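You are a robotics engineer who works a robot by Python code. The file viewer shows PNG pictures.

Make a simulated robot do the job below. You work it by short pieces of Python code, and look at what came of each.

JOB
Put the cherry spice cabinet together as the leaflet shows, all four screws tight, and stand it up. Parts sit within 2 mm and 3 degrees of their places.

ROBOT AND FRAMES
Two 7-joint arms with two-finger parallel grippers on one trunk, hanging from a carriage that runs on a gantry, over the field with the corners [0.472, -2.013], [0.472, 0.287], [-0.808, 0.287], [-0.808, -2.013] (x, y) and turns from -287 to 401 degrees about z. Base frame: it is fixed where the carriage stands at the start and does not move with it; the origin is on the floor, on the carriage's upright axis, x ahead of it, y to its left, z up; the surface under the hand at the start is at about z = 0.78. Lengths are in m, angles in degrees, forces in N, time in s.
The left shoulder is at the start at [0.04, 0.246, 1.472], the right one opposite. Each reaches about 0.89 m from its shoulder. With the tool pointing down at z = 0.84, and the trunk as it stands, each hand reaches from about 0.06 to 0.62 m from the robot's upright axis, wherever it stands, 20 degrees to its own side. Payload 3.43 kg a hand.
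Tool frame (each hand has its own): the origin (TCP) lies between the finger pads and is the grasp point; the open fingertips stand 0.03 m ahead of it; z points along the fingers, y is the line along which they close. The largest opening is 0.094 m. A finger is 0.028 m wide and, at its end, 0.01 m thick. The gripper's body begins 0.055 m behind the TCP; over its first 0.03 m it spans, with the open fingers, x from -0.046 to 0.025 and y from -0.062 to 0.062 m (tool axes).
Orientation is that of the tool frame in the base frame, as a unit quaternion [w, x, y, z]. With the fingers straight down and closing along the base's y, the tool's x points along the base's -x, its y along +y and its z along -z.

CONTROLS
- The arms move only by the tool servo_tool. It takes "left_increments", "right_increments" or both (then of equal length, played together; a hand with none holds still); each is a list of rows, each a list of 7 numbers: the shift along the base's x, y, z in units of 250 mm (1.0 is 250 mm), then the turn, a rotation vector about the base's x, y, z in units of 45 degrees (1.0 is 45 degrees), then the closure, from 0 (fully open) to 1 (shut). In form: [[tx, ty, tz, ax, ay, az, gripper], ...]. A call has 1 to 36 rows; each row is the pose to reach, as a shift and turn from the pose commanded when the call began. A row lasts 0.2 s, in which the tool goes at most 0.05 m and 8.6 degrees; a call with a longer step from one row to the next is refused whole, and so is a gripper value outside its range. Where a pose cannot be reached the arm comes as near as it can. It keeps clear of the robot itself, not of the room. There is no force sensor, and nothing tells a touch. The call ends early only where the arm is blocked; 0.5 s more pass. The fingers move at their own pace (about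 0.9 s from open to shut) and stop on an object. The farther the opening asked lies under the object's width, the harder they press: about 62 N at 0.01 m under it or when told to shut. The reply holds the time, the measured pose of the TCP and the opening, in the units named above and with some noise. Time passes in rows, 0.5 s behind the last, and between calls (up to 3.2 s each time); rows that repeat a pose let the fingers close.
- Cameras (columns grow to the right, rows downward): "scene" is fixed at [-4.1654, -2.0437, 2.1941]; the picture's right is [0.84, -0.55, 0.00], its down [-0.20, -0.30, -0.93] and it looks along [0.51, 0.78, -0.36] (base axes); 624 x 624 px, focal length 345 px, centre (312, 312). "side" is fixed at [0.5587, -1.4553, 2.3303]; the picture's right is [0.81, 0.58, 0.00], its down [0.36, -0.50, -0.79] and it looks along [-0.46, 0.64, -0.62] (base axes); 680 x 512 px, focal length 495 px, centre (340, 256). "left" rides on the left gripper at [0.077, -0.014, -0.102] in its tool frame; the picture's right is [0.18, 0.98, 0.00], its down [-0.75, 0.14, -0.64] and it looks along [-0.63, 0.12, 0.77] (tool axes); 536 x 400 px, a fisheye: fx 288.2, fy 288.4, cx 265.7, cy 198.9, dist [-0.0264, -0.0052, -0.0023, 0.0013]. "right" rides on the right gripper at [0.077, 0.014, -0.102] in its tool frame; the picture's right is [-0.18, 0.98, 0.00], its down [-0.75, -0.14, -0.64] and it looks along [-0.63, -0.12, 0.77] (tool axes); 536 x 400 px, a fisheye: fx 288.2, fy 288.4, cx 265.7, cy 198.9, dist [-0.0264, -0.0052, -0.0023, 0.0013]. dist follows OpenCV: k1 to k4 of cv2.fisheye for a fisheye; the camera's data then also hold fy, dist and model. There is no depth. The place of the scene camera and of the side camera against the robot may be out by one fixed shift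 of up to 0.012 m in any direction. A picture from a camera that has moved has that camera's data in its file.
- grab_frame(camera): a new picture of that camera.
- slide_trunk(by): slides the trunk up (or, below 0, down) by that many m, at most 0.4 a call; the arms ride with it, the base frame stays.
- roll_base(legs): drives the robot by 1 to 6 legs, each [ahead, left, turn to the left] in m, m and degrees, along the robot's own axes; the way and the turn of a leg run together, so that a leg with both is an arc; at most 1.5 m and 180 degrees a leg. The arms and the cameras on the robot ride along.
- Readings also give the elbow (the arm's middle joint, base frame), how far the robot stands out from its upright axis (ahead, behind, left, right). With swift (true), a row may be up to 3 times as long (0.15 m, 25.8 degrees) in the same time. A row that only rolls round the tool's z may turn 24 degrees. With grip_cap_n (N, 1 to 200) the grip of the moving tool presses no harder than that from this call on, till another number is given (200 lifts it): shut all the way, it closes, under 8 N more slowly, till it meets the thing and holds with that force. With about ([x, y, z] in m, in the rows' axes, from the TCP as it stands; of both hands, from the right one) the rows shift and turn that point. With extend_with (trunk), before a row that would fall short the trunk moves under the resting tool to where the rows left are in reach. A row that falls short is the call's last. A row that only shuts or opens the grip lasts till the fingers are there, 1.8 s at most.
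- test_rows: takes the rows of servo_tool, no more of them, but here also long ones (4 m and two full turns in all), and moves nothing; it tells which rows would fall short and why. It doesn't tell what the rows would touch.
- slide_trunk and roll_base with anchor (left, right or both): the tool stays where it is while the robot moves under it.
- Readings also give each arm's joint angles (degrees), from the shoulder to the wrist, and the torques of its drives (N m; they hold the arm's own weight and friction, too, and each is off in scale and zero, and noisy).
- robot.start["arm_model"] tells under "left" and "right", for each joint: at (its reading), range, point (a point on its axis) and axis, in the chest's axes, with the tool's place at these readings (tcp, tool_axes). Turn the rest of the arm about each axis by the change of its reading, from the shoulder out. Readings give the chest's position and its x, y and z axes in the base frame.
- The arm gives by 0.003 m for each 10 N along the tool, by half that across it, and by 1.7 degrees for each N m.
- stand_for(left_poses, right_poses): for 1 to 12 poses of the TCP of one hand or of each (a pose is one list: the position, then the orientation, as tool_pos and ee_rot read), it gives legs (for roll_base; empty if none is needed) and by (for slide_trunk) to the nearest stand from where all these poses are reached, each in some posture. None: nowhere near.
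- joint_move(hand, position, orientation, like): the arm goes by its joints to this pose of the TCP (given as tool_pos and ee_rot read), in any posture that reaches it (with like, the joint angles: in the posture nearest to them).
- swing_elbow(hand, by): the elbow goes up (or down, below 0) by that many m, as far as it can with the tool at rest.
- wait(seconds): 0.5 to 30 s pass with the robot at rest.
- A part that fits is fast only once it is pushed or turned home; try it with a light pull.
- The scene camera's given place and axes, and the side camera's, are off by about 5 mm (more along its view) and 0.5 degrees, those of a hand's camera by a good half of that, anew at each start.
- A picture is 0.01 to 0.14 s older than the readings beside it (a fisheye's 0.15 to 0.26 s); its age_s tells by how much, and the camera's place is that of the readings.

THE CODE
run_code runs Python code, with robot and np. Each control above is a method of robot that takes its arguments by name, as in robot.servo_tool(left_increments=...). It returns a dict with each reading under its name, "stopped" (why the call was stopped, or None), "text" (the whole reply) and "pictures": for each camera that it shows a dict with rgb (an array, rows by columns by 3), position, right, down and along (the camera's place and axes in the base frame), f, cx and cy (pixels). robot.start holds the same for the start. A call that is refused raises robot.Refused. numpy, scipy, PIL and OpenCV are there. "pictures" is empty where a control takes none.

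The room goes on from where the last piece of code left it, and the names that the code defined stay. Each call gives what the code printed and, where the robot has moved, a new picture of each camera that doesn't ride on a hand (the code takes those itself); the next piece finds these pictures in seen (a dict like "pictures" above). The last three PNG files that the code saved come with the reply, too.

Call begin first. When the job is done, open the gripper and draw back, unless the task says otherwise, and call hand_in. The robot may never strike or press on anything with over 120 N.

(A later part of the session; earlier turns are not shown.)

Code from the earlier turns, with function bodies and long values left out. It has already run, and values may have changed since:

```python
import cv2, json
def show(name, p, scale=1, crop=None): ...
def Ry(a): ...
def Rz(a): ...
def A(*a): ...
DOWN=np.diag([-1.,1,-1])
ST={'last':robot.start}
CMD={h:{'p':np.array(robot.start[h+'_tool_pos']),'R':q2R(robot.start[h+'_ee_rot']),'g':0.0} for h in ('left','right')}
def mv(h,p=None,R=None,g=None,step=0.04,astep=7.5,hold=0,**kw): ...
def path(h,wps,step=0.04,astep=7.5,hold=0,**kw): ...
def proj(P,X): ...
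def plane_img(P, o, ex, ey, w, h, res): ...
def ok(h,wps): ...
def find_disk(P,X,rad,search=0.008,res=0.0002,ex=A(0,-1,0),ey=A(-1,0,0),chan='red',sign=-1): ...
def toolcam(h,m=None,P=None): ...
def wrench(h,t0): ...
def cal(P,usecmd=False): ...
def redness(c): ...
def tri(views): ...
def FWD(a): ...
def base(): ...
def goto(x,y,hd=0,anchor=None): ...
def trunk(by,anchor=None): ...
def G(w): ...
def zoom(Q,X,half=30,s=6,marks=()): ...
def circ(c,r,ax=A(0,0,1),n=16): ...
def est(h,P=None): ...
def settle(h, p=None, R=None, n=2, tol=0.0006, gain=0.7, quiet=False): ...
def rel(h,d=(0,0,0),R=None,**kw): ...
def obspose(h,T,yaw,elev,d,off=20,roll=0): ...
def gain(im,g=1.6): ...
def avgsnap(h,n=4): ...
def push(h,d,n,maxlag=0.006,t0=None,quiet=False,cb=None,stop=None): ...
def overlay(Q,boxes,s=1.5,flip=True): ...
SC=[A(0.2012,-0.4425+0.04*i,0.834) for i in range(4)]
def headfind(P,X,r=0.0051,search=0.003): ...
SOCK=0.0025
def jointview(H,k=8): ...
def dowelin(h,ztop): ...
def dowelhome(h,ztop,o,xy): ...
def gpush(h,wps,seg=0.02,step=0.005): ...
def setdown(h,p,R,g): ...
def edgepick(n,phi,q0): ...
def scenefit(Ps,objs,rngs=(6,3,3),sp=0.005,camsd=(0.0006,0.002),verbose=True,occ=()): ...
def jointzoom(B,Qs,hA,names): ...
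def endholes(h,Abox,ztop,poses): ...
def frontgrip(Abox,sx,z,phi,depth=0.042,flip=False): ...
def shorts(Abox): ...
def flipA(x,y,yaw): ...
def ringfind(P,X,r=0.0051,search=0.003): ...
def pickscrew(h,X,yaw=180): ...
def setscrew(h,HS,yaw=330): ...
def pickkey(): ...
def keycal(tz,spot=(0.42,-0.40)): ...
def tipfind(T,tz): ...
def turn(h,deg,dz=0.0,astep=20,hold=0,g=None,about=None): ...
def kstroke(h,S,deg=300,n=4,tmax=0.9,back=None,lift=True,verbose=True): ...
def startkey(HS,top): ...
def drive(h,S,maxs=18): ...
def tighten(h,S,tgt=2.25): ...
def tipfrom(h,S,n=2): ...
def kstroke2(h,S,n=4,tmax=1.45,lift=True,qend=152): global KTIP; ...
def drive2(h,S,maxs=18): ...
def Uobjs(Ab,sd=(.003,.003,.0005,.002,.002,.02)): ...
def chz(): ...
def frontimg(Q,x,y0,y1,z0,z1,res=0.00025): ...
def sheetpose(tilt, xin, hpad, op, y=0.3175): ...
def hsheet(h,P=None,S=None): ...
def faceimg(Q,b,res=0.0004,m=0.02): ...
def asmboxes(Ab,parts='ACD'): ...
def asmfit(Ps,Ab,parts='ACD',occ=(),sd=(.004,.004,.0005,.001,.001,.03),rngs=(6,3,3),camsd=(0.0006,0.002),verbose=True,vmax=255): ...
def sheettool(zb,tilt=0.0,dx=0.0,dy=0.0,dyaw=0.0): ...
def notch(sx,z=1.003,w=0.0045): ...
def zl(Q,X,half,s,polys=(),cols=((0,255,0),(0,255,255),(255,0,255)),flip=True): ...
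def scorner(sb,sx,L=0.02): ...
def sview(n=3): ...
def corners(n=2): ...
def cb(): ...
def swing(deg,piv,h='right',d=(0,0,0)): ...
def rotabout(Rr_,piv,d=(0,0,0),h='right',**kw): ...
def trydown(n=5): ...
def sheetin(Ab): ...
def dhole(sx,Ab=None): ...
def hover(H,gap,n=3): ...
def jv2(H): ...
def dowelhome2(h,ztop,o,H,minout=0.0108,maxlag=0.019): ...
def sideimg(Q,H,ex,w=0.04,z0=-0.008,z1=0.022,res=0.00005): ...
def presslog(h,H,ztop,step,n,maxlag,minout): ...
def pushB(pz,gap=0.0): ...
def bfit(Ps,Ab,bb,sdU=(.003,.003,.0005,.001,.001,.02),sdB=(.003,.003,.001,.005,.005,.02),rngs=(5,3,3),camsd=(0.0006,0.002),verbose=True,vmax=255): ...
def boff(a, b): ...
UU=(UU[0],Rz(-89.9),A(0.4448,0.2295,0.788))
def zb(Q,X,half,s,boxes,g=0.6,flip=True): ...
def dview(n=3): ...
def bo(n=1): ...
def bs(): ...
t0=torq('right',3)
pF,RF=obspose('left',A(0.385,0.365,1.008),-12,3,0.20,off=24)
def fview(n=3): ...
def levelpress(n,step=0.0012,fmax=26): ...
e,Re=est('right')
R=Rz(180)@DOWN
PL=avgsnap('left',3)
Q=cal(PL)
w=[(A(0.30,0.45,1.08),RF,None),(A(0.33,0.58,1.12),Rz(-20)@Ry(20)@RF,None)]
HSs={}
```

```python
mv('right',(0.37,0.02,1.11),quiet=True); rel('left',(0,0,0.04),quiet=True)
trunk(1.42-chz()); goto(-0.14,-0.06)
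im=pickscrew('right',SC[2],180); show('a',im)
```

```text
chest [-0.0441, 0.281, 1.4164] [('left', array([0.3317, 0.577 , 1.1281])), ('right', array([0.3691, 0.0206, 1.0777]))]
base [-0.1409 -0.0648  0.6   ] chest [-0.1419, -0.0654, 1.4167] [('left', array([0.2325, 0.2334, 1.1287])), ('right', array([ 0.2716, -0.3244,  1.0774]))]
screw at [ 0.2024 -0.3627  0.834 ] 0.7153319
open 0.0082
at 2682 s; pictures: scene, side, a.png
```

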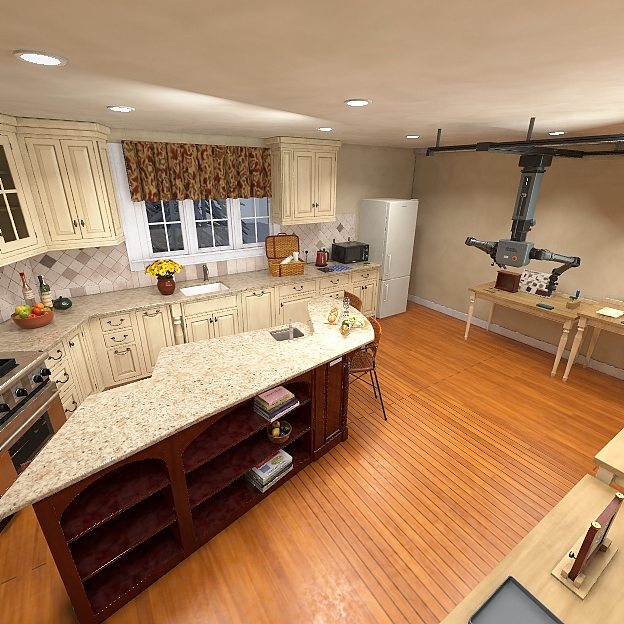

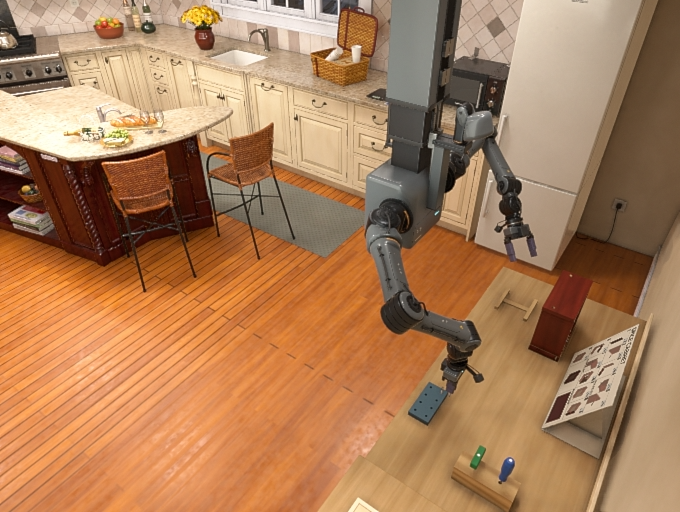

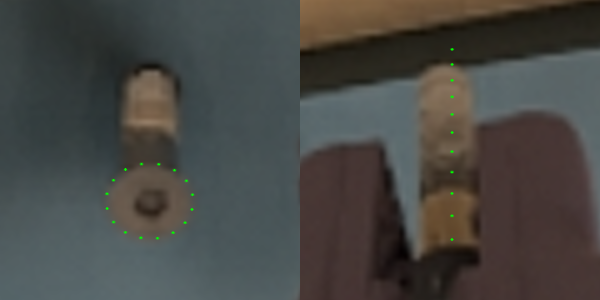

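```python
def carryscrew(HS,bx,by):
    b=base()
    w=[(A(b[0]+0.42,b[1]-0.2,1.05),Rz(230)@DOWN,None),(A(b[0]+0.42,b[1]-0.05,1.15),Rz(300)@DOWN,None)]; assert ok('right',w); path('right',w,quiet=True)
    goto(bx,by)
    w=[(HS+[0,0,0.12],Rz(330)@DOWN,None)]; assert ok('right',w+[(HS+[0,0,0.05],Rz(330)@DOWN,None)]); path('right',w,quiet=True)
    dep,im=setscrew('right',HS); print('q7',ST['last']['right_joint angles'][6]); return dep,im
dep,im=carryscrew(HSs[-1],0.0,0.28); show('a',im)
```

```text
base [0.0049 0.2738 0.3   ] chest [0.0066, 0.2734, 1.4169] [('left', array([0.3796, 0.5726, 1.1288])), ('right', array([0.4288, 0.2268, 1.1486]))]
hole in tool [ 3.  -1.4 86.8] 0.77
hole in tool [ 0.7  0.5 87.2] 0.77
hole in tool [-0.1 -0.8 86.4] 0.76
screw depth mm 5.745750362648794 [np.float64(0.2), np.float64(1.0), np.float64(1.1), np.float64(0.4), np.float64(0.0), np.float64(1.1), np.float64(1.8), np.float64(3.6)]
q7 -143.2
at 2702 s; pictures: scene, side, a.png
```

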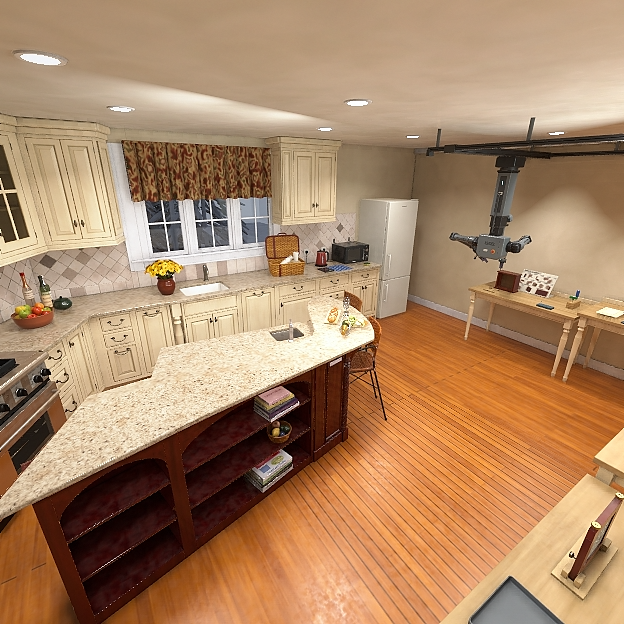

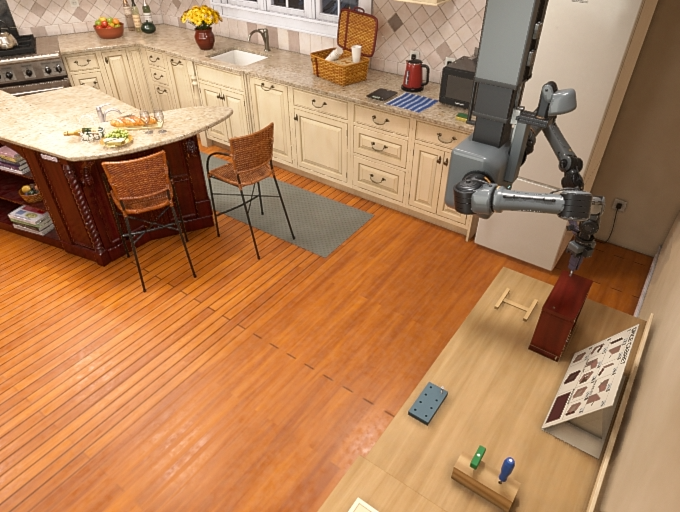

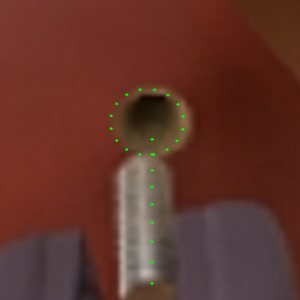

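```python
HS=HSs[-1]
def scview():
    P=avgsnap('right',2); e,Re=est('right',P); print('depth %.1f'%((HS[2]+0.072-e[2])*1000),'tcp-hole',np.round((e-HS)[:2]*1000,1),'cmd-tcp',np.round((CMD['right']['p']-e)*1000,1))
    return gain(zoom(cal(P),HS,22,10,[circ(HS,0.0052)]))
im0=scview(); Re=CMD['right']['R']
c0=CMD['right']['p'].copy()+[0,0,0.0015]; done=False
for k,dv in enumerate([(0,0.001),(0.001,0.001),(-0.001,0.001),(0,0.002),(0.0015,0),(-0.0015,0),(0,-0.001)]):
    mv('right',c0+Re@A(*dv,0),quiet=True); e=est('right')[0]; lag=e[2]-CMD['right']['p'][2]; print(k,'depth %.1f lag %.1f'%((HS[2]+0.072-e[2])*1000,lag*1000))
    if lag<0.0006: done=True; break
show('a',np.hstack([im0,scview()]))
```

```text
depth 6.0 tcp-hole [-2.2  0.6] cmd-tcp [-0.6 -1.7 -3.4]
0 depth 6.1 lag 1.8
1 depth 6.7 lag 1.2
2 depth 6.7 lag 1.1
3 depth 6.8 lag 1.0
4 depth 6.3 lag 1.5
5 depth 6.7 lag 1.2
6 depth 6.2 lag 1.6
depth 6.3 tcp-hole [-3.1 -2.3] cmd-tcp [-0.2  0.3 -1.5]
at 2706 s; pictures: scene, side, a.png
```

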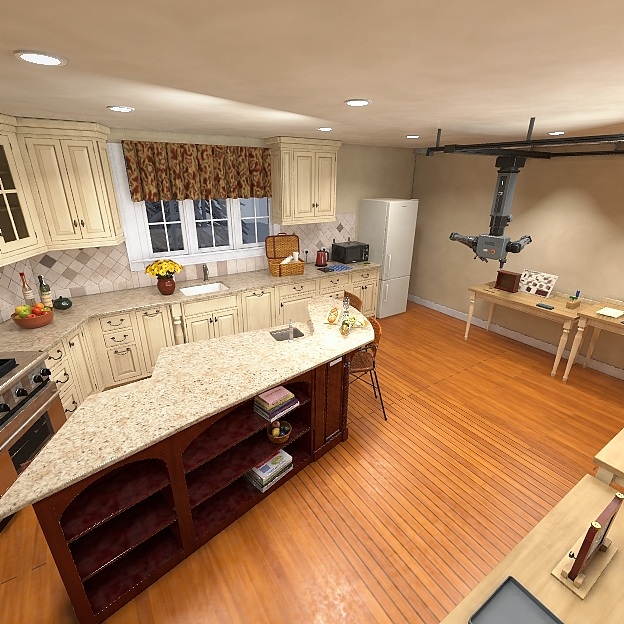

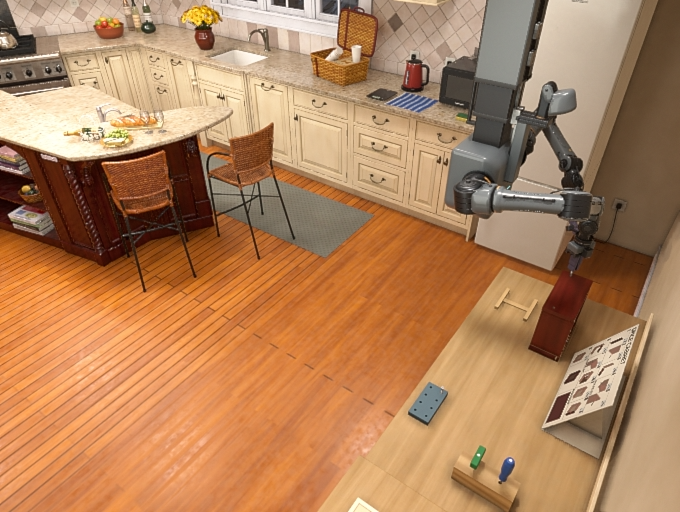

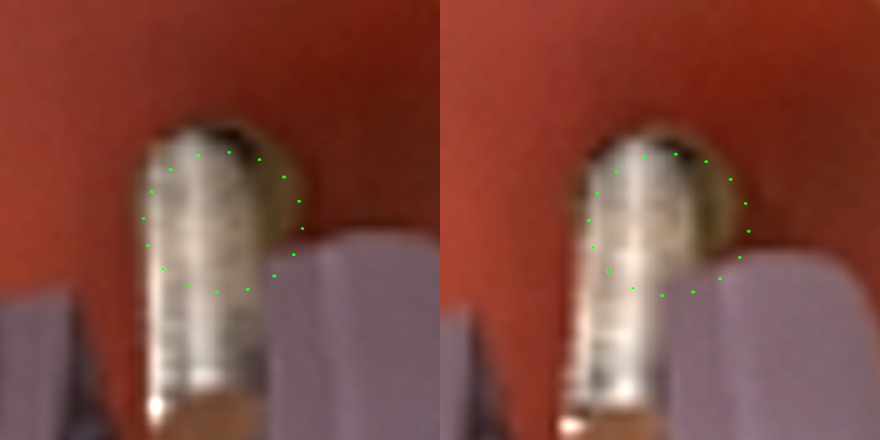

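```python
mv('right',c0+[0,0,0.0135],step=0.003,quiet=True,hold=1)
pS,RS=obspose('left',HS+[0,0,0.01],-62,22,0.25,off=24); print(pS)
w=[(pS,RS,0)]; assert ok('left',w); path('left',w,step=0.03,hold=1,quiet=True); rel('left',(0,0,0.001),quiet=True)
def sc2(tipv):
    P=avgsnap('right',3); PL=avgsnap('left',3); e,Re=est('right',P); Q=cal(P); QL=cal(PL)
    Y,sc,_=find_disk(Q,HS,0.0052,0.005,chan=lambda im:redness(im)*200); YL,scl,_=find_disk(QL,HS,0.0052,0.005,chan=lambda im:redness(im)*200)
    tip=e+Re@tipv; print('hole R',Y,round(sc,2),'hole L',YL,round(scl,2),'tip',tip,'hole in tool',np.round(Re.T@(Y-e)*1000,1))
    ax=np.array([e+Re@(tipv*[1,1,0]*(z-0.022)/0.05+[0,0,z]) for z in np.arange(0.032,0.0721,0.004)])
    return np.hstack([gain(zoom(Q,tip,25,10,[circ(Y,0.0052),circ(tip,0.003),ax])),gain(zoom(QL,tip,25,10,[circ(YL if YL is not None else Y,0.0052),circ(tip,0.003),ax]))[::-1,::-1]]),Y
im,Y=sc2(A(0,0,0.072)); show('a',im)
```

```text
[0.3675 0.4352 1.1025]
hole R [0.4217 0.3455 1.019 ] 0.59 hole L [0.4213 0.3437 1.019 ] 0.85 tip [0.4183 0.3448 1.0259] hole in tool [-2.6  2.3 78.9]
at 2711 s; pictures: scene, side, a.png
```

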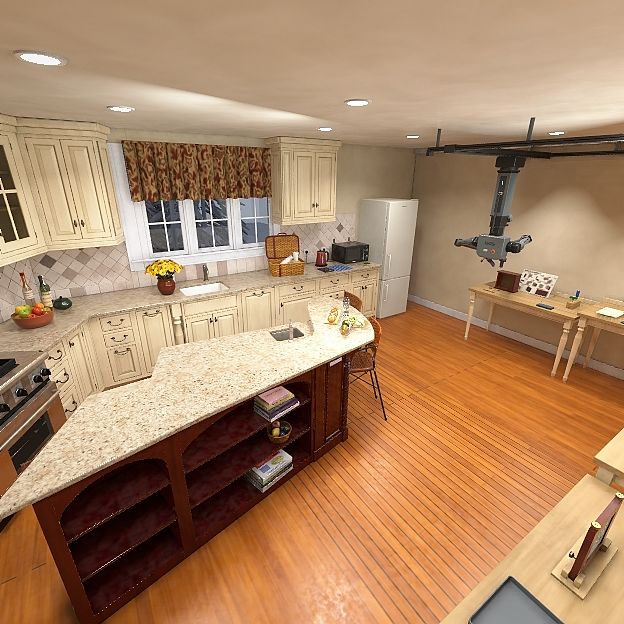

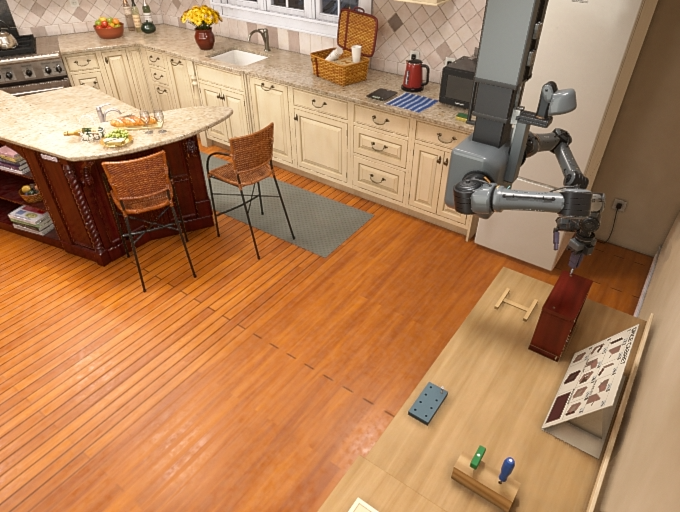

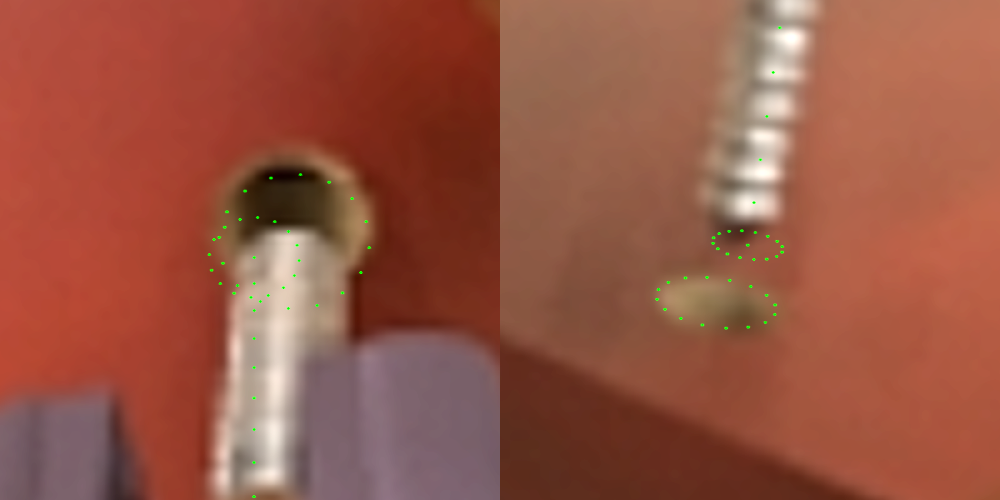

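```python
rel('right',(0.0004,0.0002,-0.004),step=0.002,quiet=True)
def dep(): return HS[2]+0.072-est('right')[0][2]
o=push('right',(0,0,-0.002),7,maxlag=0.0025,quiet=True); print([(round((HS[2]+0.072-x[0][2])*1000,1),round(x[1]*1000,1),np.round((x[0]-HS)[:2]*1000,1).tolist()) for x in o])
show('a',scview())
```

```text
[(np.float64(0.7), np.float64(-0.4), [-2.4, -0.7]), (np.float64(3.0), np.float64(-0.6), [-2.0, -1.2]), (np.float64(3.7), np.float64(0.7), [-2.0, -0.3]), (np.float64(6.0), np.float64(0.3), [-1.5, -1.2]), (np.float64(6.4), np.float64(1.9), [-2.3, -1.1]), (np.float64(10.4), np.float64(-0.0), [-3.5, -1.3]), (np.float64(11.5), np.float64(0.9), [-2.2, -1.1])]
depth 11.5 tcp-hole [-2.3 -1.1] cmd-tcp [-0.1  0.2 -0.9]
at 2717 s; pictures: scene, side, a.png
```

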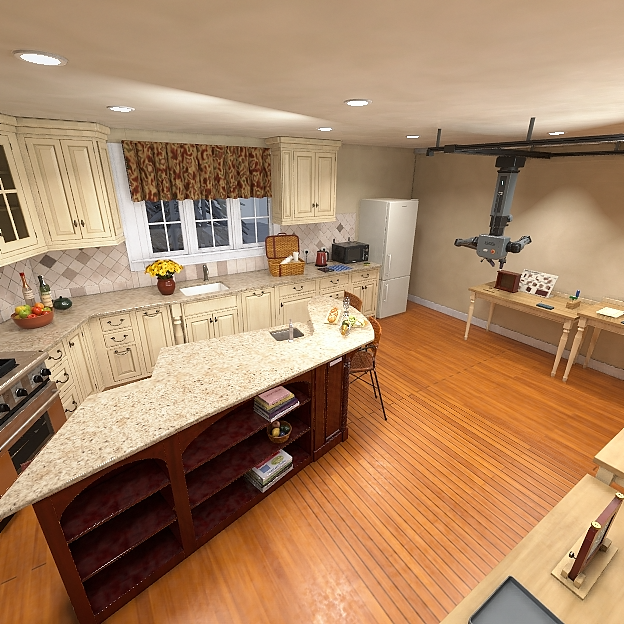

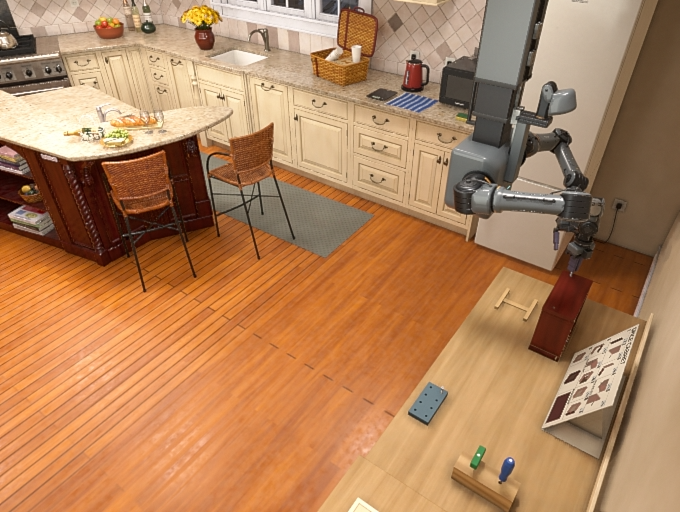

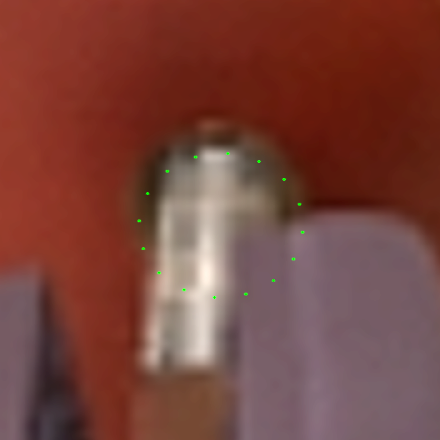

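```python
rel('right',(0.0008,0.0016,0),quiet=True)
o=push('right',(0,0,-0.0015),10,maxlag=0.003,quiet=True); print([(round((HS[2]+0.072-x[0][2])*1000,1),round(x[1]*1000,1),np.round((x[0]-HS)[:2]*1000,1).tolist()) for x in o])
show('a',scview())
```

```text
[(np.float64(13.4), np.float64(0.4), [-2.4, -0.8]), (np.float64(14.8), np.float64(0.6), [-2.0, -0.8]), (np.float64(15.3), np.float64(1.6), [-2.0, -0.8]), (np.float64(16.9), np.float64(1.4), [-2.1, -0.7]), (np.float64(17.0), np.float64(2.8), [-1.9, -0.7]), (np.float64(18.7), np.float64(2.6), [-1.4, 0.3]), (np.float64(19.9), np.float64(3.0), [-1.1, 1.0]), (np.float64(20.0), np.float64(4.4), [-1.1, 1.4])]
depth 20.1 tcp-hole [-1.   1.5] cmd-tcp [-0.5 -0.8 -4.3]
at 2722 s; pictures: scene, side, a.png
```

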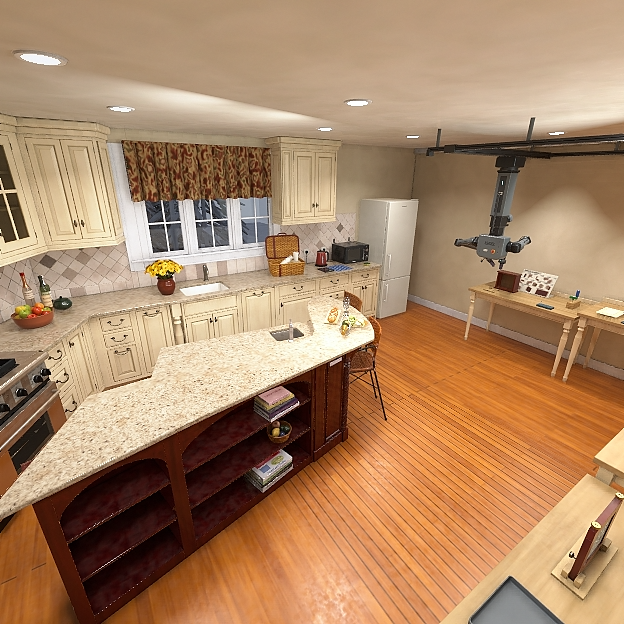

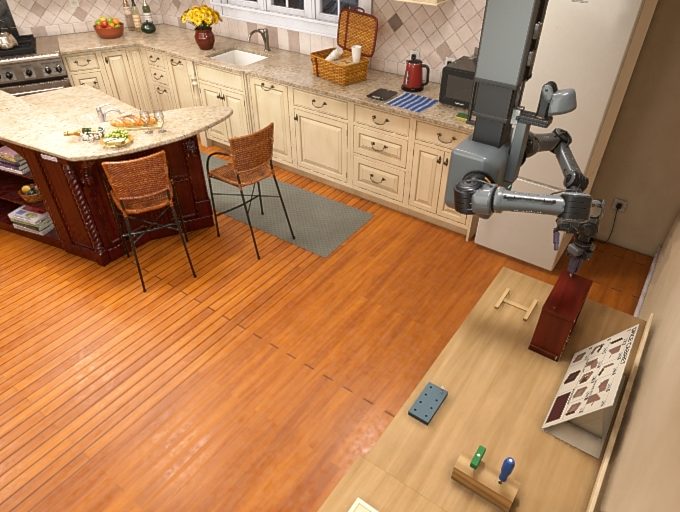

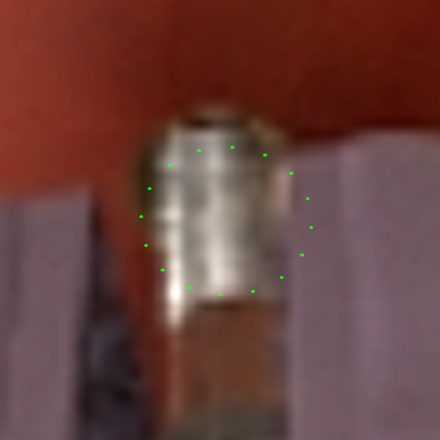

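```python
w=[(A(0.34,0.52,1.12),RS,None),(A(0.38,0.62,1.13),Rz(10)@RS,None)]; assert ok('left',w); path('left',w,quiet=True)
def fingerstart():
    rel('right',(0.0003,0.0004,0.0015),quiet=True); log=[]
    for k in range(4):
        turn('right',70,dz=0.0005,astep=15); e=est('right')[0]; log.append((round((HS[2]+0.072-e[2])*1000,1),ST['last']['right_joint torques'][6],ST['last']['right_opening']))
    print(log,'q7',ST['last']['right_joint angles'][6])
    mv('right',A(*CMD['right']['p'][:2],e[2]),quiet=True); mv('right',g=G(0.03),hold=3,quiet=True); rel('right',(0,0,0.035),step=0.008,quiet=True,hold=1)
    P=avgsnap('right',3); Y=headfind(P,A(e[0],e[1],HS[2]+0.0315),search=0.004); print('head',Y)
    return gain(zoom(cal(P),Y-[0,0,0.01],30,8,[circ(Y,0.0051),circ(Y-[0,0,0.0315],0.0052)])),Y
im,HD3=fingerstart(); show('a',im)
```

```text
[(np.float64(20.4), 0.1, 0.0084), (np.float64(22.6), 0.17, 0.0084), (np.float64(22.8), 0.07, 0.0084), (np.float64(24.0), 0.09, 0.008)] q7 132.2
head [0.4195 0.3441 1.0505]
at 2734 s; pictures: scene, side, a.png
```

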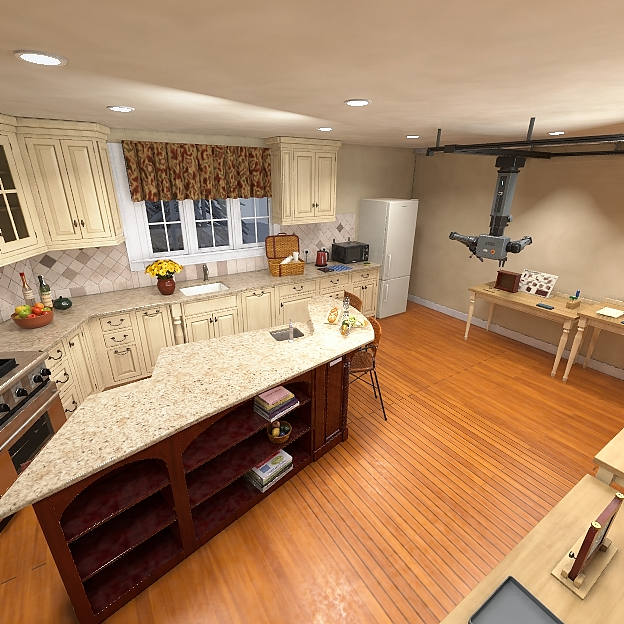

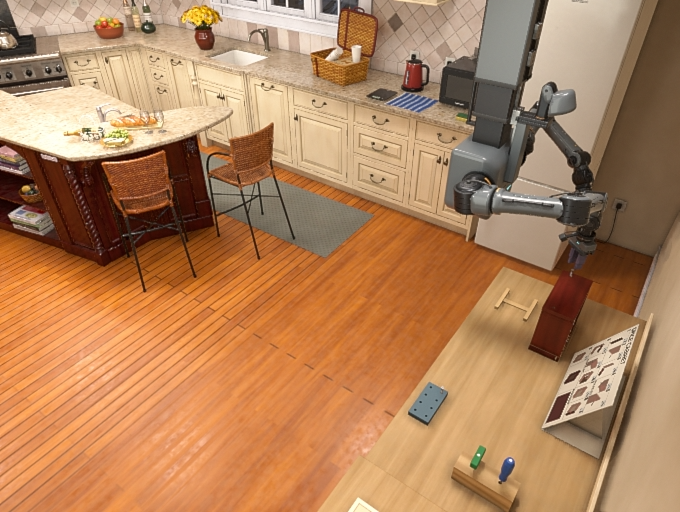

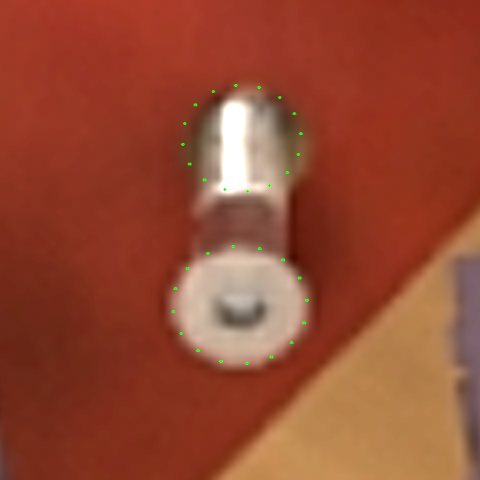

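```python
w=[(A(0.41,0.30,1.14),Rz(90)@DOWN,None),(A(0.40,0.03,1.13),Rz(150)@DOWN,None),(A(0.41,0.02,1.10),Rz(180)@DOWN,None)]; assert ok('right',w); path('right',w,quiet=True)
goto(-0.14,-0.06)
im=pickscrew('right',SC[3],180); show('b',im)
HS=HSs[1]; b=base()
w=[(A(b[0]+0.42,b[1]-0.2,1.05),Rz(230)@DOWN,None),(A(b[0]+0.42,b[1]-0.05,1.15),Rz(300)@DOWN,None)]; assert ok('right',w); path('right',w,quiet=True)
goto(0.0,0.12)
w=[(HS+[0,0,0.12],Rz(330)@DOWN,None)]; assert ok('right',w+[(HS+[0,0,0.05],Rz(330)@DOWN,None)]); path('right',w,quiet=True)
tgt=HS+[0,0,0.072+0.018]; mv('right',tgt,step=0.008,quiet=True); settle('right',tgt,n=1,quiet=True)
P=avgsnap('right',3); e,Re=est('right',P); Q=cal(P); Y,sc,_=find_disk(Q,HS,0.0055,0.005,chan=lambda im:redness(im)*200); print(Y,sc,np.round(Re.T@(Y-e)*1000,1),ST['last']['right_joint angles'])
T=toolcam('right',P=P); ax=np.array([[0,0,z] for z in np.arange(0.032,0.0721,0.004)])
show('a',gain(zoom(T,(0,0,0.072),28,12,[ax,circ((0,0,0.072),0.0025),circ((0,0,0.070),0.0035),circ(Re.T@(Y-e),0.0055)])))
```

```text
base [-0.1425 -0.0544 -0.3   ] chest [-0.1397, -0.0537, 1.4174] [('left', array([0.2347, 0.2856, 1.1284])), ('right', array([ 0.2624, -0.3104,  1.1001]))]
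screw at [ 0.2018 -0.3231  0.834 ] 0.75192815
open 0.0082
base [0.0005 0.1196 0.3   ] chest [-0.0004, 0.119, 1.4166] [('left', array([0.3743, 0.4609, 1.1297])), ('right', array([0.4176, 0.0726, 1.1501]))]
[0.4197 0.1156 1.019 ] 0.7884876728057861 [ 0.5  0.3 90.9] [104.6, 8.6, -114.6, 103.1, -64.9, 9.0, -146.5]
at 2765 s; pictures: scene, side, b.png, a.png
```

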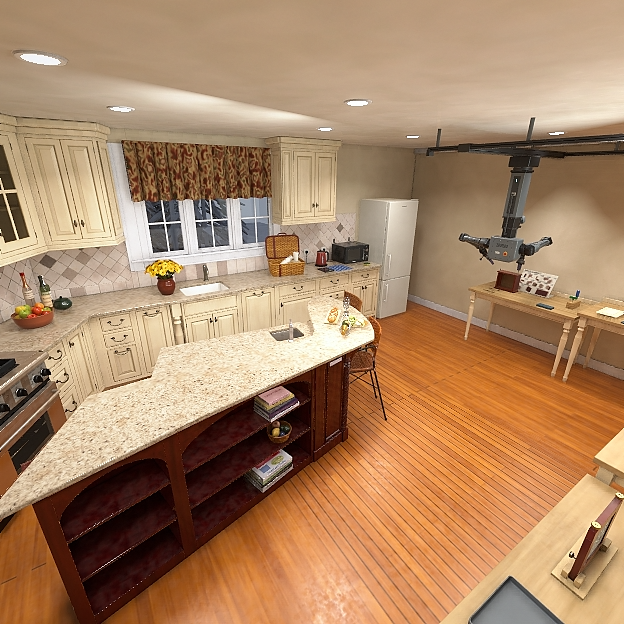

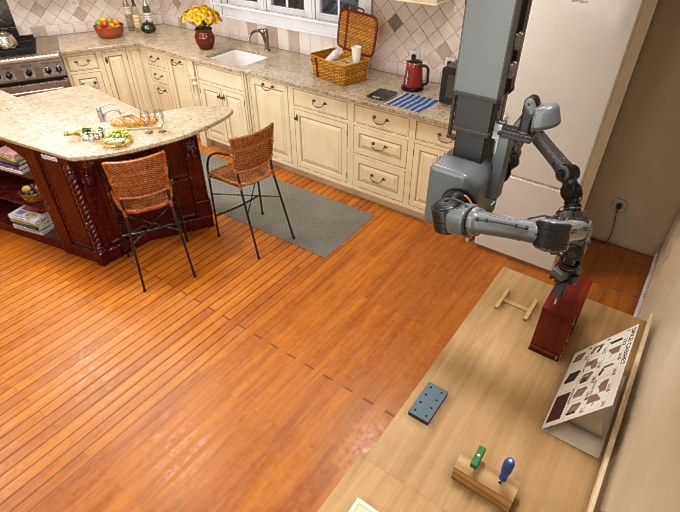

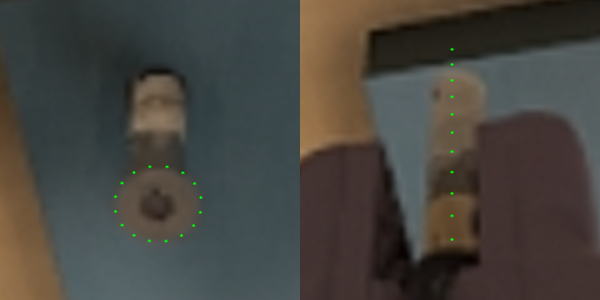

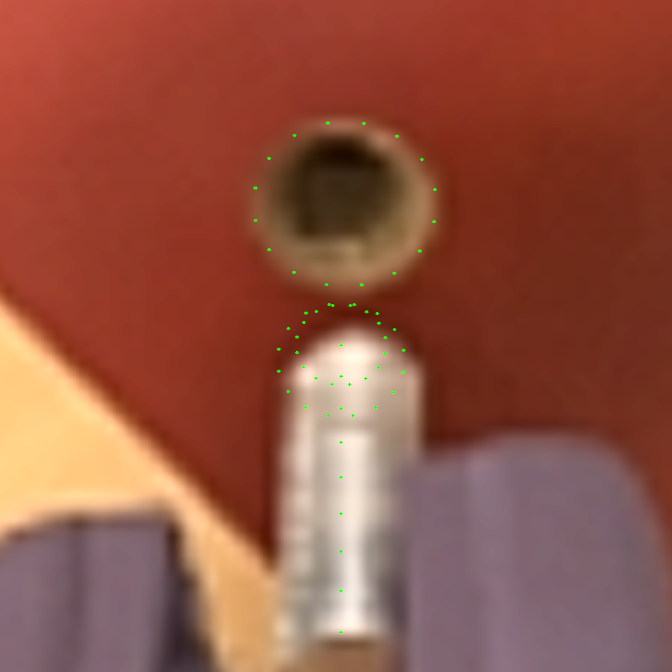

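```python
HS=Y.copy(); DT=A(-0.0008,0.0006,0.072)
hover(HS,0.002,3)
def screwdown():
    Re=CMD['right']['R']; c0=CMD['right']['p'].copy()
    for k,dv in enumerate([(0,0),(0.001,0),(-0.001,0),(0,0.001),(0,-0.001),(0.001,0.001),(-0.001,-0.001)]):
        mv('right',c0+Re@A(*dv,0)+[0,0,-0.004],step=0.003,quiet=True)
        o=push('right',(0,0,-0.0015),16,maxlag=0.002,quiet=True); d_=HS[2]+0.072-o[-1][0][2]
        print(k,[(round(float(HS[2]+0.072-x[0][2])*1000,1),round(float(x[1])*1000,1)) for x in o],np.round((o[-1][0]-HS)[:2]*1000,1))
        if d_>0.0095: return d_
        mv('right',A(*CMD['right']['p'][:2],c0[2]-0.004),step=0.003,quiet=True)
    return d_
d_=screwdown(); show('a',scview())
```

```text
hover [ -1.2   0.4 -16.9]
   hover [-0.6 -1.1 -2.4]
   hover [-1.5  0.3 -0.7]
0 [(4.7, -1.0), (6.4, -1.2), (6.8, -0.2), (7.3, 0.9), (8.6, 1.1), (10.9, 0.3), (12.7, 0.0), (15.0, -0.8), (15.7, -0.1), (16.7, 0.5), (18.5, 0.1), (19.1, 1.1), (19.2, 2.5)] [-1.3 -0.3]
depth 19.2 tcp-hole [-1.3 -0.4] cmd-tcp [-0.2  0.  -2.5]
at 2775 s; pictures: scene, side, a.png
```

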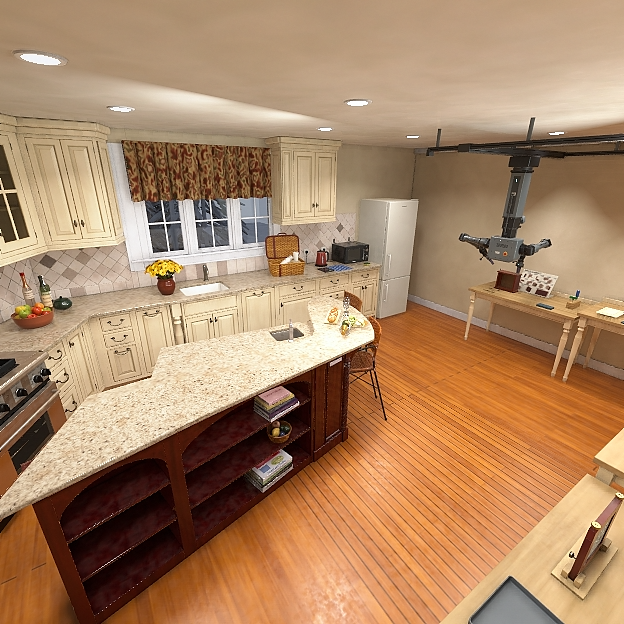

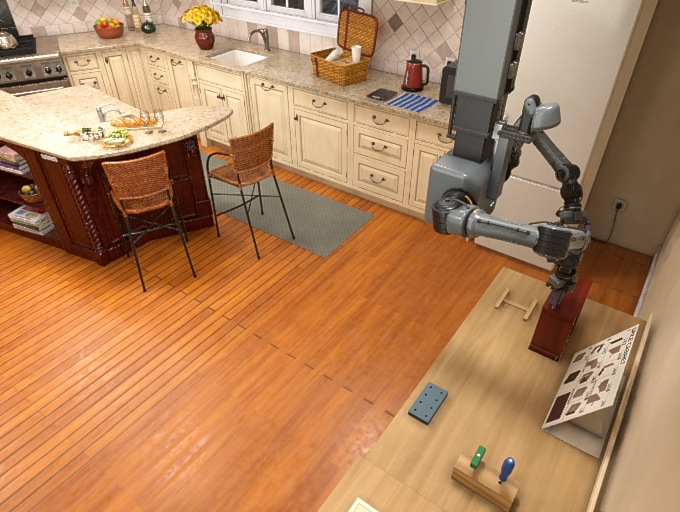

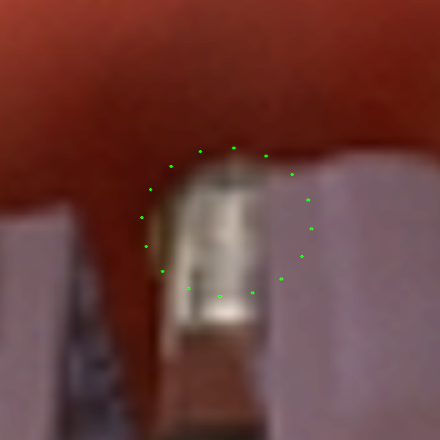

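```python
rel('right',(0.0004,0,-0.0018),quiet=True)
im,HD4=fingerstart(); show('a',im)
```

```text
[(np.float64(20.7), 0.07, 0.0082), (np.float64(21.1), 0.15, 0.0081), (np.float64(23.0), 0.18, 0.0081), (np.float64(23.7), 0.13, 0.0082)] q7 129.3
head [0.4197 0.1147 1.0505]
at 2785 s; pictures: scene, side, a.png
```

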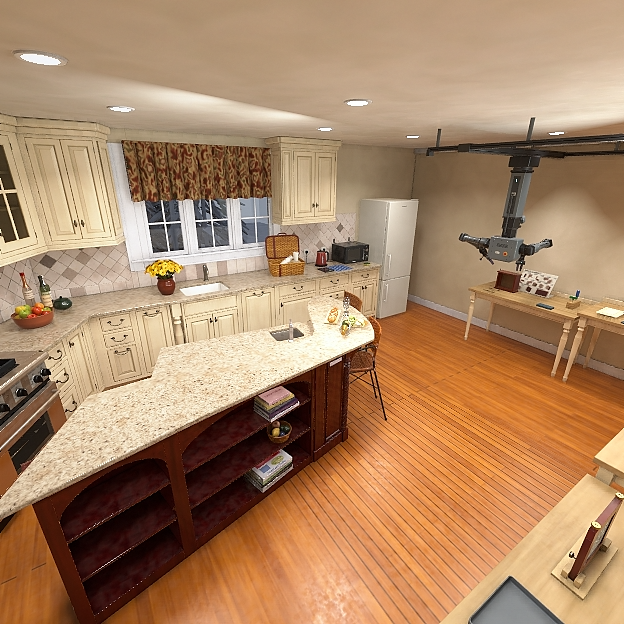

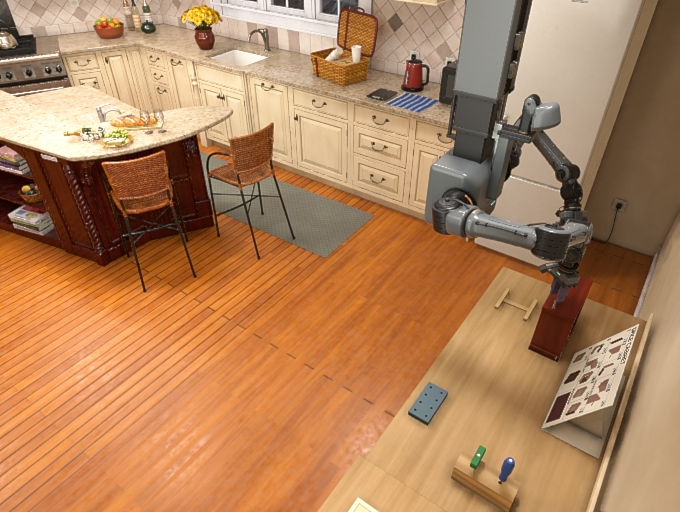

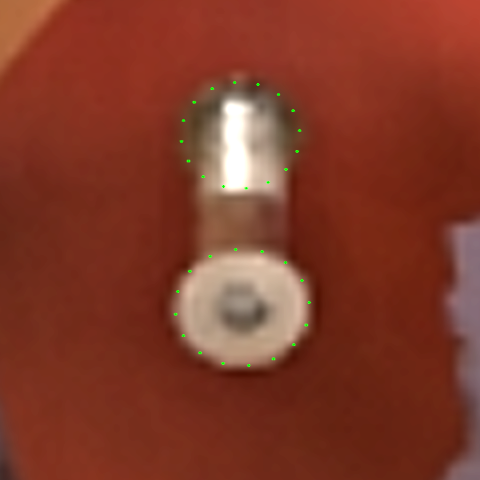

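```python
w=[(A(0.42,0.10,1.14),Rz(90)@DOWN,None),(A(0.43,0.0,1.13),Rz(90)@DOWN,None)]; assert ok('right',w); path('right',w,quiet=True)
goto(-0.12,-0.10)
T,tz,Ym=pickkey()
tp,T=keycal(tz); print(tp)
show('a',gain(zoom(T,tp,22,12,[circ(tp,0.002)])))
```

```text
base [-0.1246 -0.1057  0.5   ] chest [-0.1233, -0.1059, 1.4159] [('left', array([0.249 , 0.2365, 1.1281])), ('right', array([ 0.3057, -0.2278,  1.1316]))]
mark [ 0.4235 -0.5469  0.9144] handle turn -0.7387893455823604
open 0.0253 z 0.8876574310016189
mark in tool [-0.0013 -0.0003 -0.0267] 0.9415878653526306 tip z 0.10115743100161889
[np.float64(0.8816079909726752), np.float64(0.8819213596826753)] tip [  1.3     -0.4    101.7647]
[ 0.0013 -0.0004  0.1018]
at 2827 s; pictures: scene, side, a.png
```

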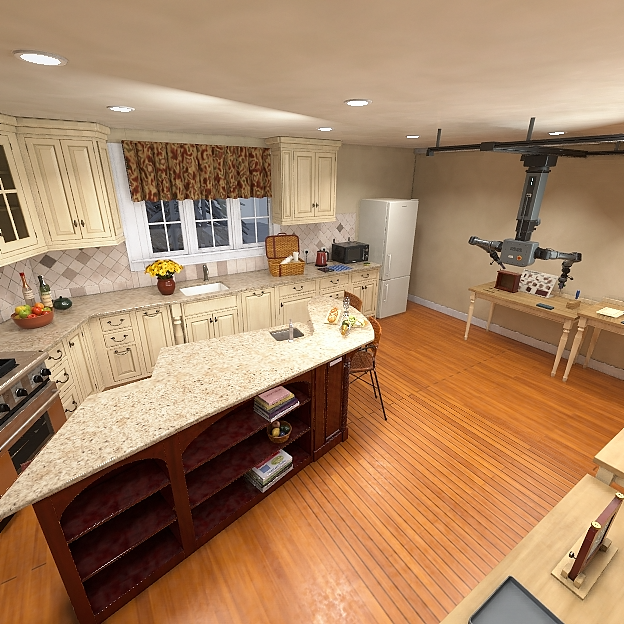

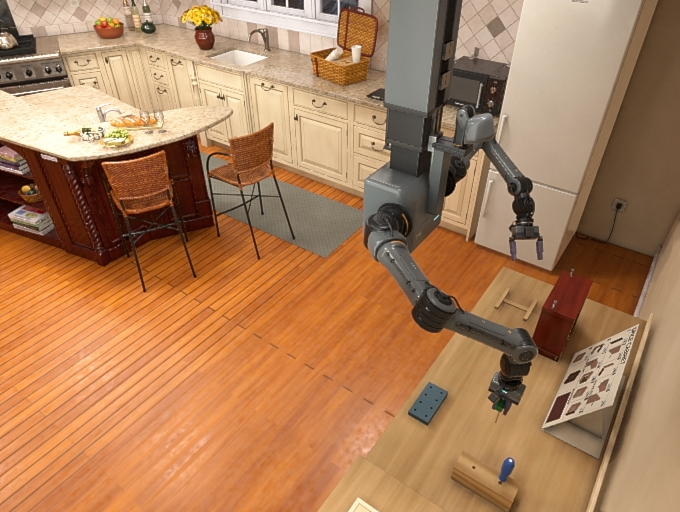

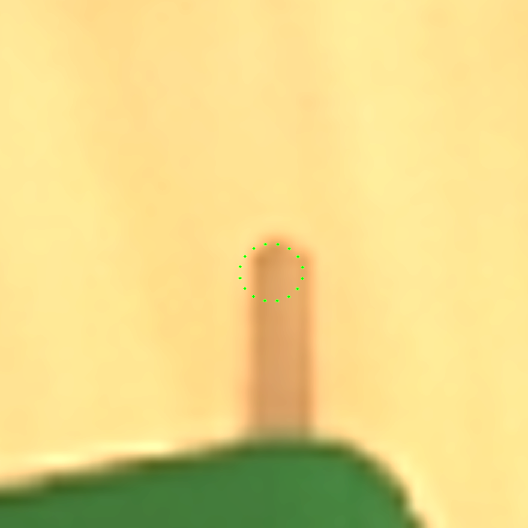

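```python
KTIP=A(0.002,0.0002,0.1015)
w=[(A(0.40,-0.38,1.12),None,None),(A(0.30,-0.24,1.19),Rz(120)@DOWN,None)]; assert ok('right',w); path('right',w,quiet=True)
trunk(1.435-chz())
goto(0.05,-0.03,15.5)
g,Rg,yaw=frontgrip(UU,1,0.905,180); print(g,yaw)
w=[(A(0.26,0.30,1.05),Rz(-20)@Ry(25)@FWD(180),G(0.05)),(A(0.29,0.17,0.95),Rg,None),(g-Rg[:,2]*0.10,Rg,None)]; print(ok('left',w+[(g,Rg,None)]))
```

```text
chest [-0.1236, -0.1052, 1.4349] [('left', array([0.2505, 0.2354, 1.1407])), ('right', array([ 0.3013, -0.2406,  1.2026]))]
base [ 0.0328 -0.0096 15.    ] chest [0.0349, -0.0091, 1.4348] [('left', array([0.3079, 0.4163, 1.1412])), ('right', array([ 0.4801, -0.0328,  1.2017]))]
[0.427  0.1145 0.905 ] 0.09999999999999643
True
at 2832 s; pictures: scene, side
```

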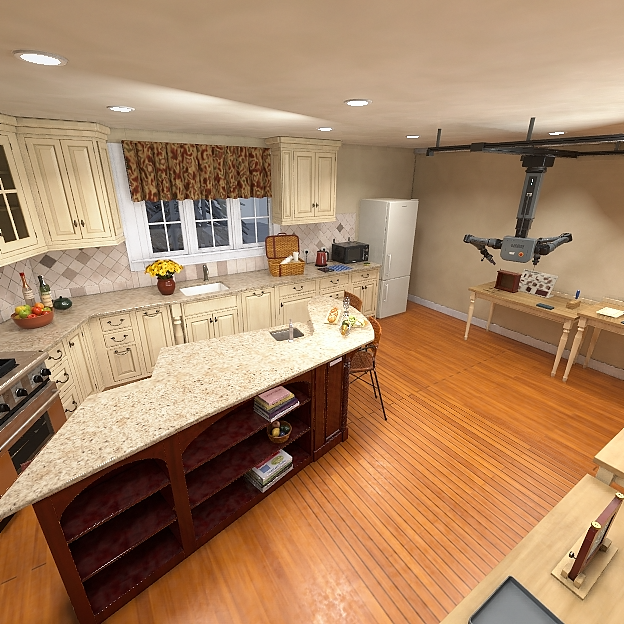

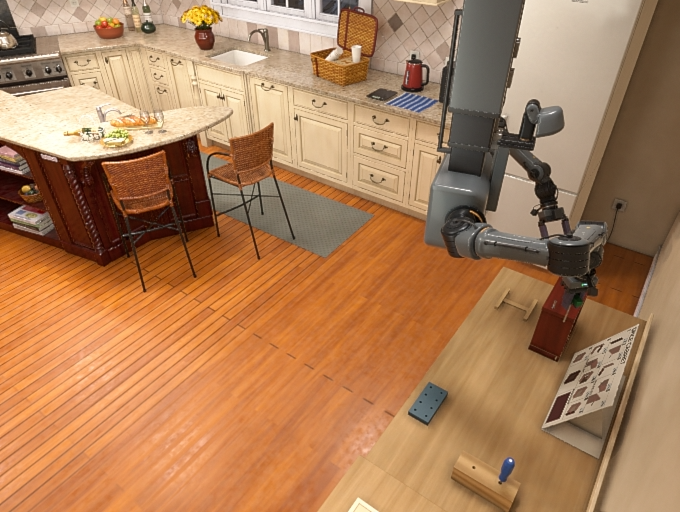

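```python
def holdshort(sx,w0):
    g,Rg,yaw=frontgrip(UU,sx,0.905,180)
    w=w0+[(g-Rg[:,2]*0.10,Rg,G(0.05))]; assert ok('left',w+[(g,Rg,None)]); path('left',w,step=0.03,hold=1,quiet=True); rel('left',(0.001,0,0),quiet=True)
    P=avgsnap('left',2); Q=cal(P); n='C' if sx>0 else 'D'
    X=g-Rg[:,2]*0.042; im=plane_img(Q,X+[0,0.02,0.02],A(0,-1,0),A(0,0,-1),0.04,0.05,0.0001); im=np.clip(255*(im/255.)**0.6,0,255).astype(np.uint8).copy()
    for c in (120,280): cv2.line(im,(c,0),(c,60),(0,255,0),1); cv2.line(im,(c,440),(c,500),(0,255,0),1)
    return g,Rg,np.hstack([im,cv2.resize(overlay(Q,list(asmboxes(UU,'ACDB').values()),1.25),(670,500))])
g,Rg,im=holdshort(1,w[:2]); show('a',im)
```

```text
at 2838 s; pictures: scene, side, a.png
```

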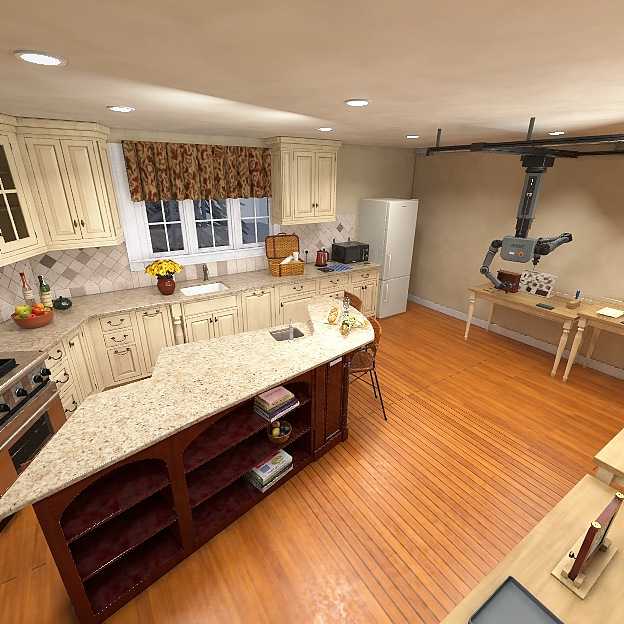

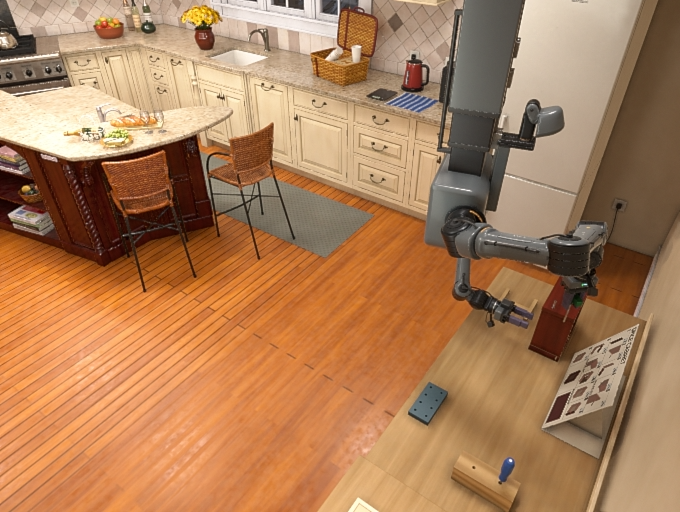

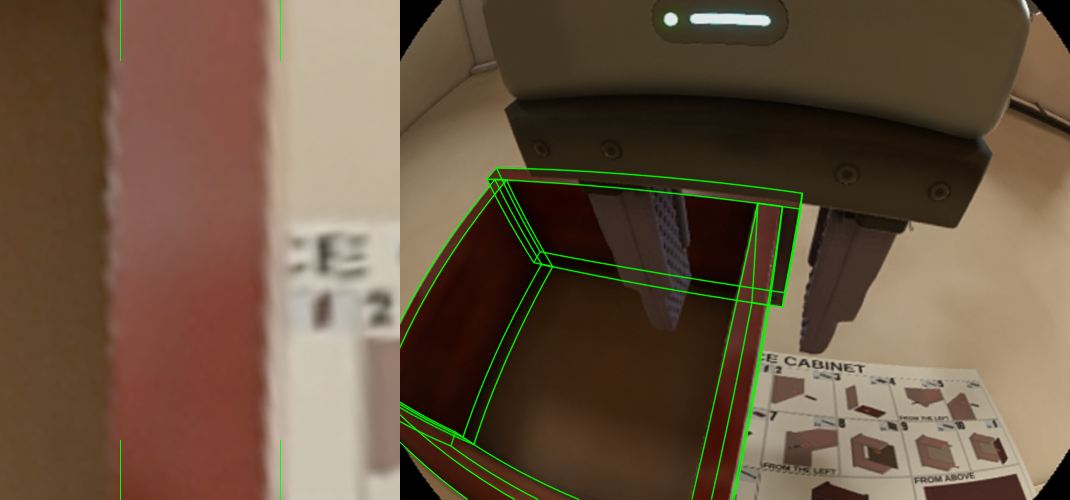

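```python
def gripshort(g,Rg):
    mv('left',g-Rg[:,2]*0.05,step=0.02,quiet=True); mv('left',g-Rg[:,2]*0.002,step=0.01,quiet=True); settle('left',g,Rg,n=2,quiet=True)
    mv('left',g=G(0.028),hold=2,quiet=True); mv('left',g=1,hold=4)
gripshort(g+[0,0.001,0],Rg)
def startkey2(HD,top,y0=170):
    hd=A(HD[0],HD[1],top+0.0315); tgt=hd+[0,0,KTIP[2]+0.012]
    w=[(CMD['right']['p']*[1,1,0]+[0,0,max(CMD['right']['p'][2],tgt[2]+0.025)],None,None),(tgt+[0,0,0.025],Rz(y0)@DOWN,None)]
    assert ok('right',w); path('right',w,step=0.03,quiet=True); mv('right',tgt,step=0.005,quiet=True); rel('right',(0,0,-0.0005),quiet=True)
    Ys=[]
    for d in (0,1):
        if d: turn('right',-160-ST['last']['right_joint angles'][6],astep=22,hold=1); rel('right',(0,0,-0.0005),quiet=True)
        for k in range(2):
            if k: rel('right',(0,0,-0.0007),quiet=True)
            P=avgsnap('right',2); Y=headfind(P,hd,search=0.004); Ys.append((cal(P),proj(cal(P),Y))); print('  head at nominal height',Y)
    X,r_=tri(Ys); print('head',X,r_,'q',ST['last']['right_joint angles'])
    S=dict(hd=A(X[0],X[1],hd[2]),top=top,z=hd[2]+KTIP[2]-SOCK,t=0)
    rel('right',(0,0,-0.004),quiet=True)
    return S,gain(zoom(cal(P),hd,25,10,[circ(Y,0.0051)]))
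S4,im=startkey2(HD4,1.019); show('a',im)
```

```text
left p [0.4262 0.1174 0.9047] err mm [ 0.8  1.  -0.5] rot [ 0.  -0.1 -0.1] open 0.0198 q [3.1, 11.8, -72.8, 67.5, 59.4, 12.2, 31.5] t 2845.4
  head at nominal height [0.4212 0.1165 1.0505]
  head at nominal height [0.4218 0.1167 1.0505]
  head at nominal height [0.4193 0.1171 1.0505]
  head at nominal height [0.4182 0.1172 1.0505]
head [0.4202 0.1171 1.0468] [0.3, 0.4, 0.6, 0.6] q [127.8, -6.2, -133.2, 107.4, -35.7, 24.0, -147.6]
at 2857 s; pictures: scene, side, a.png
```

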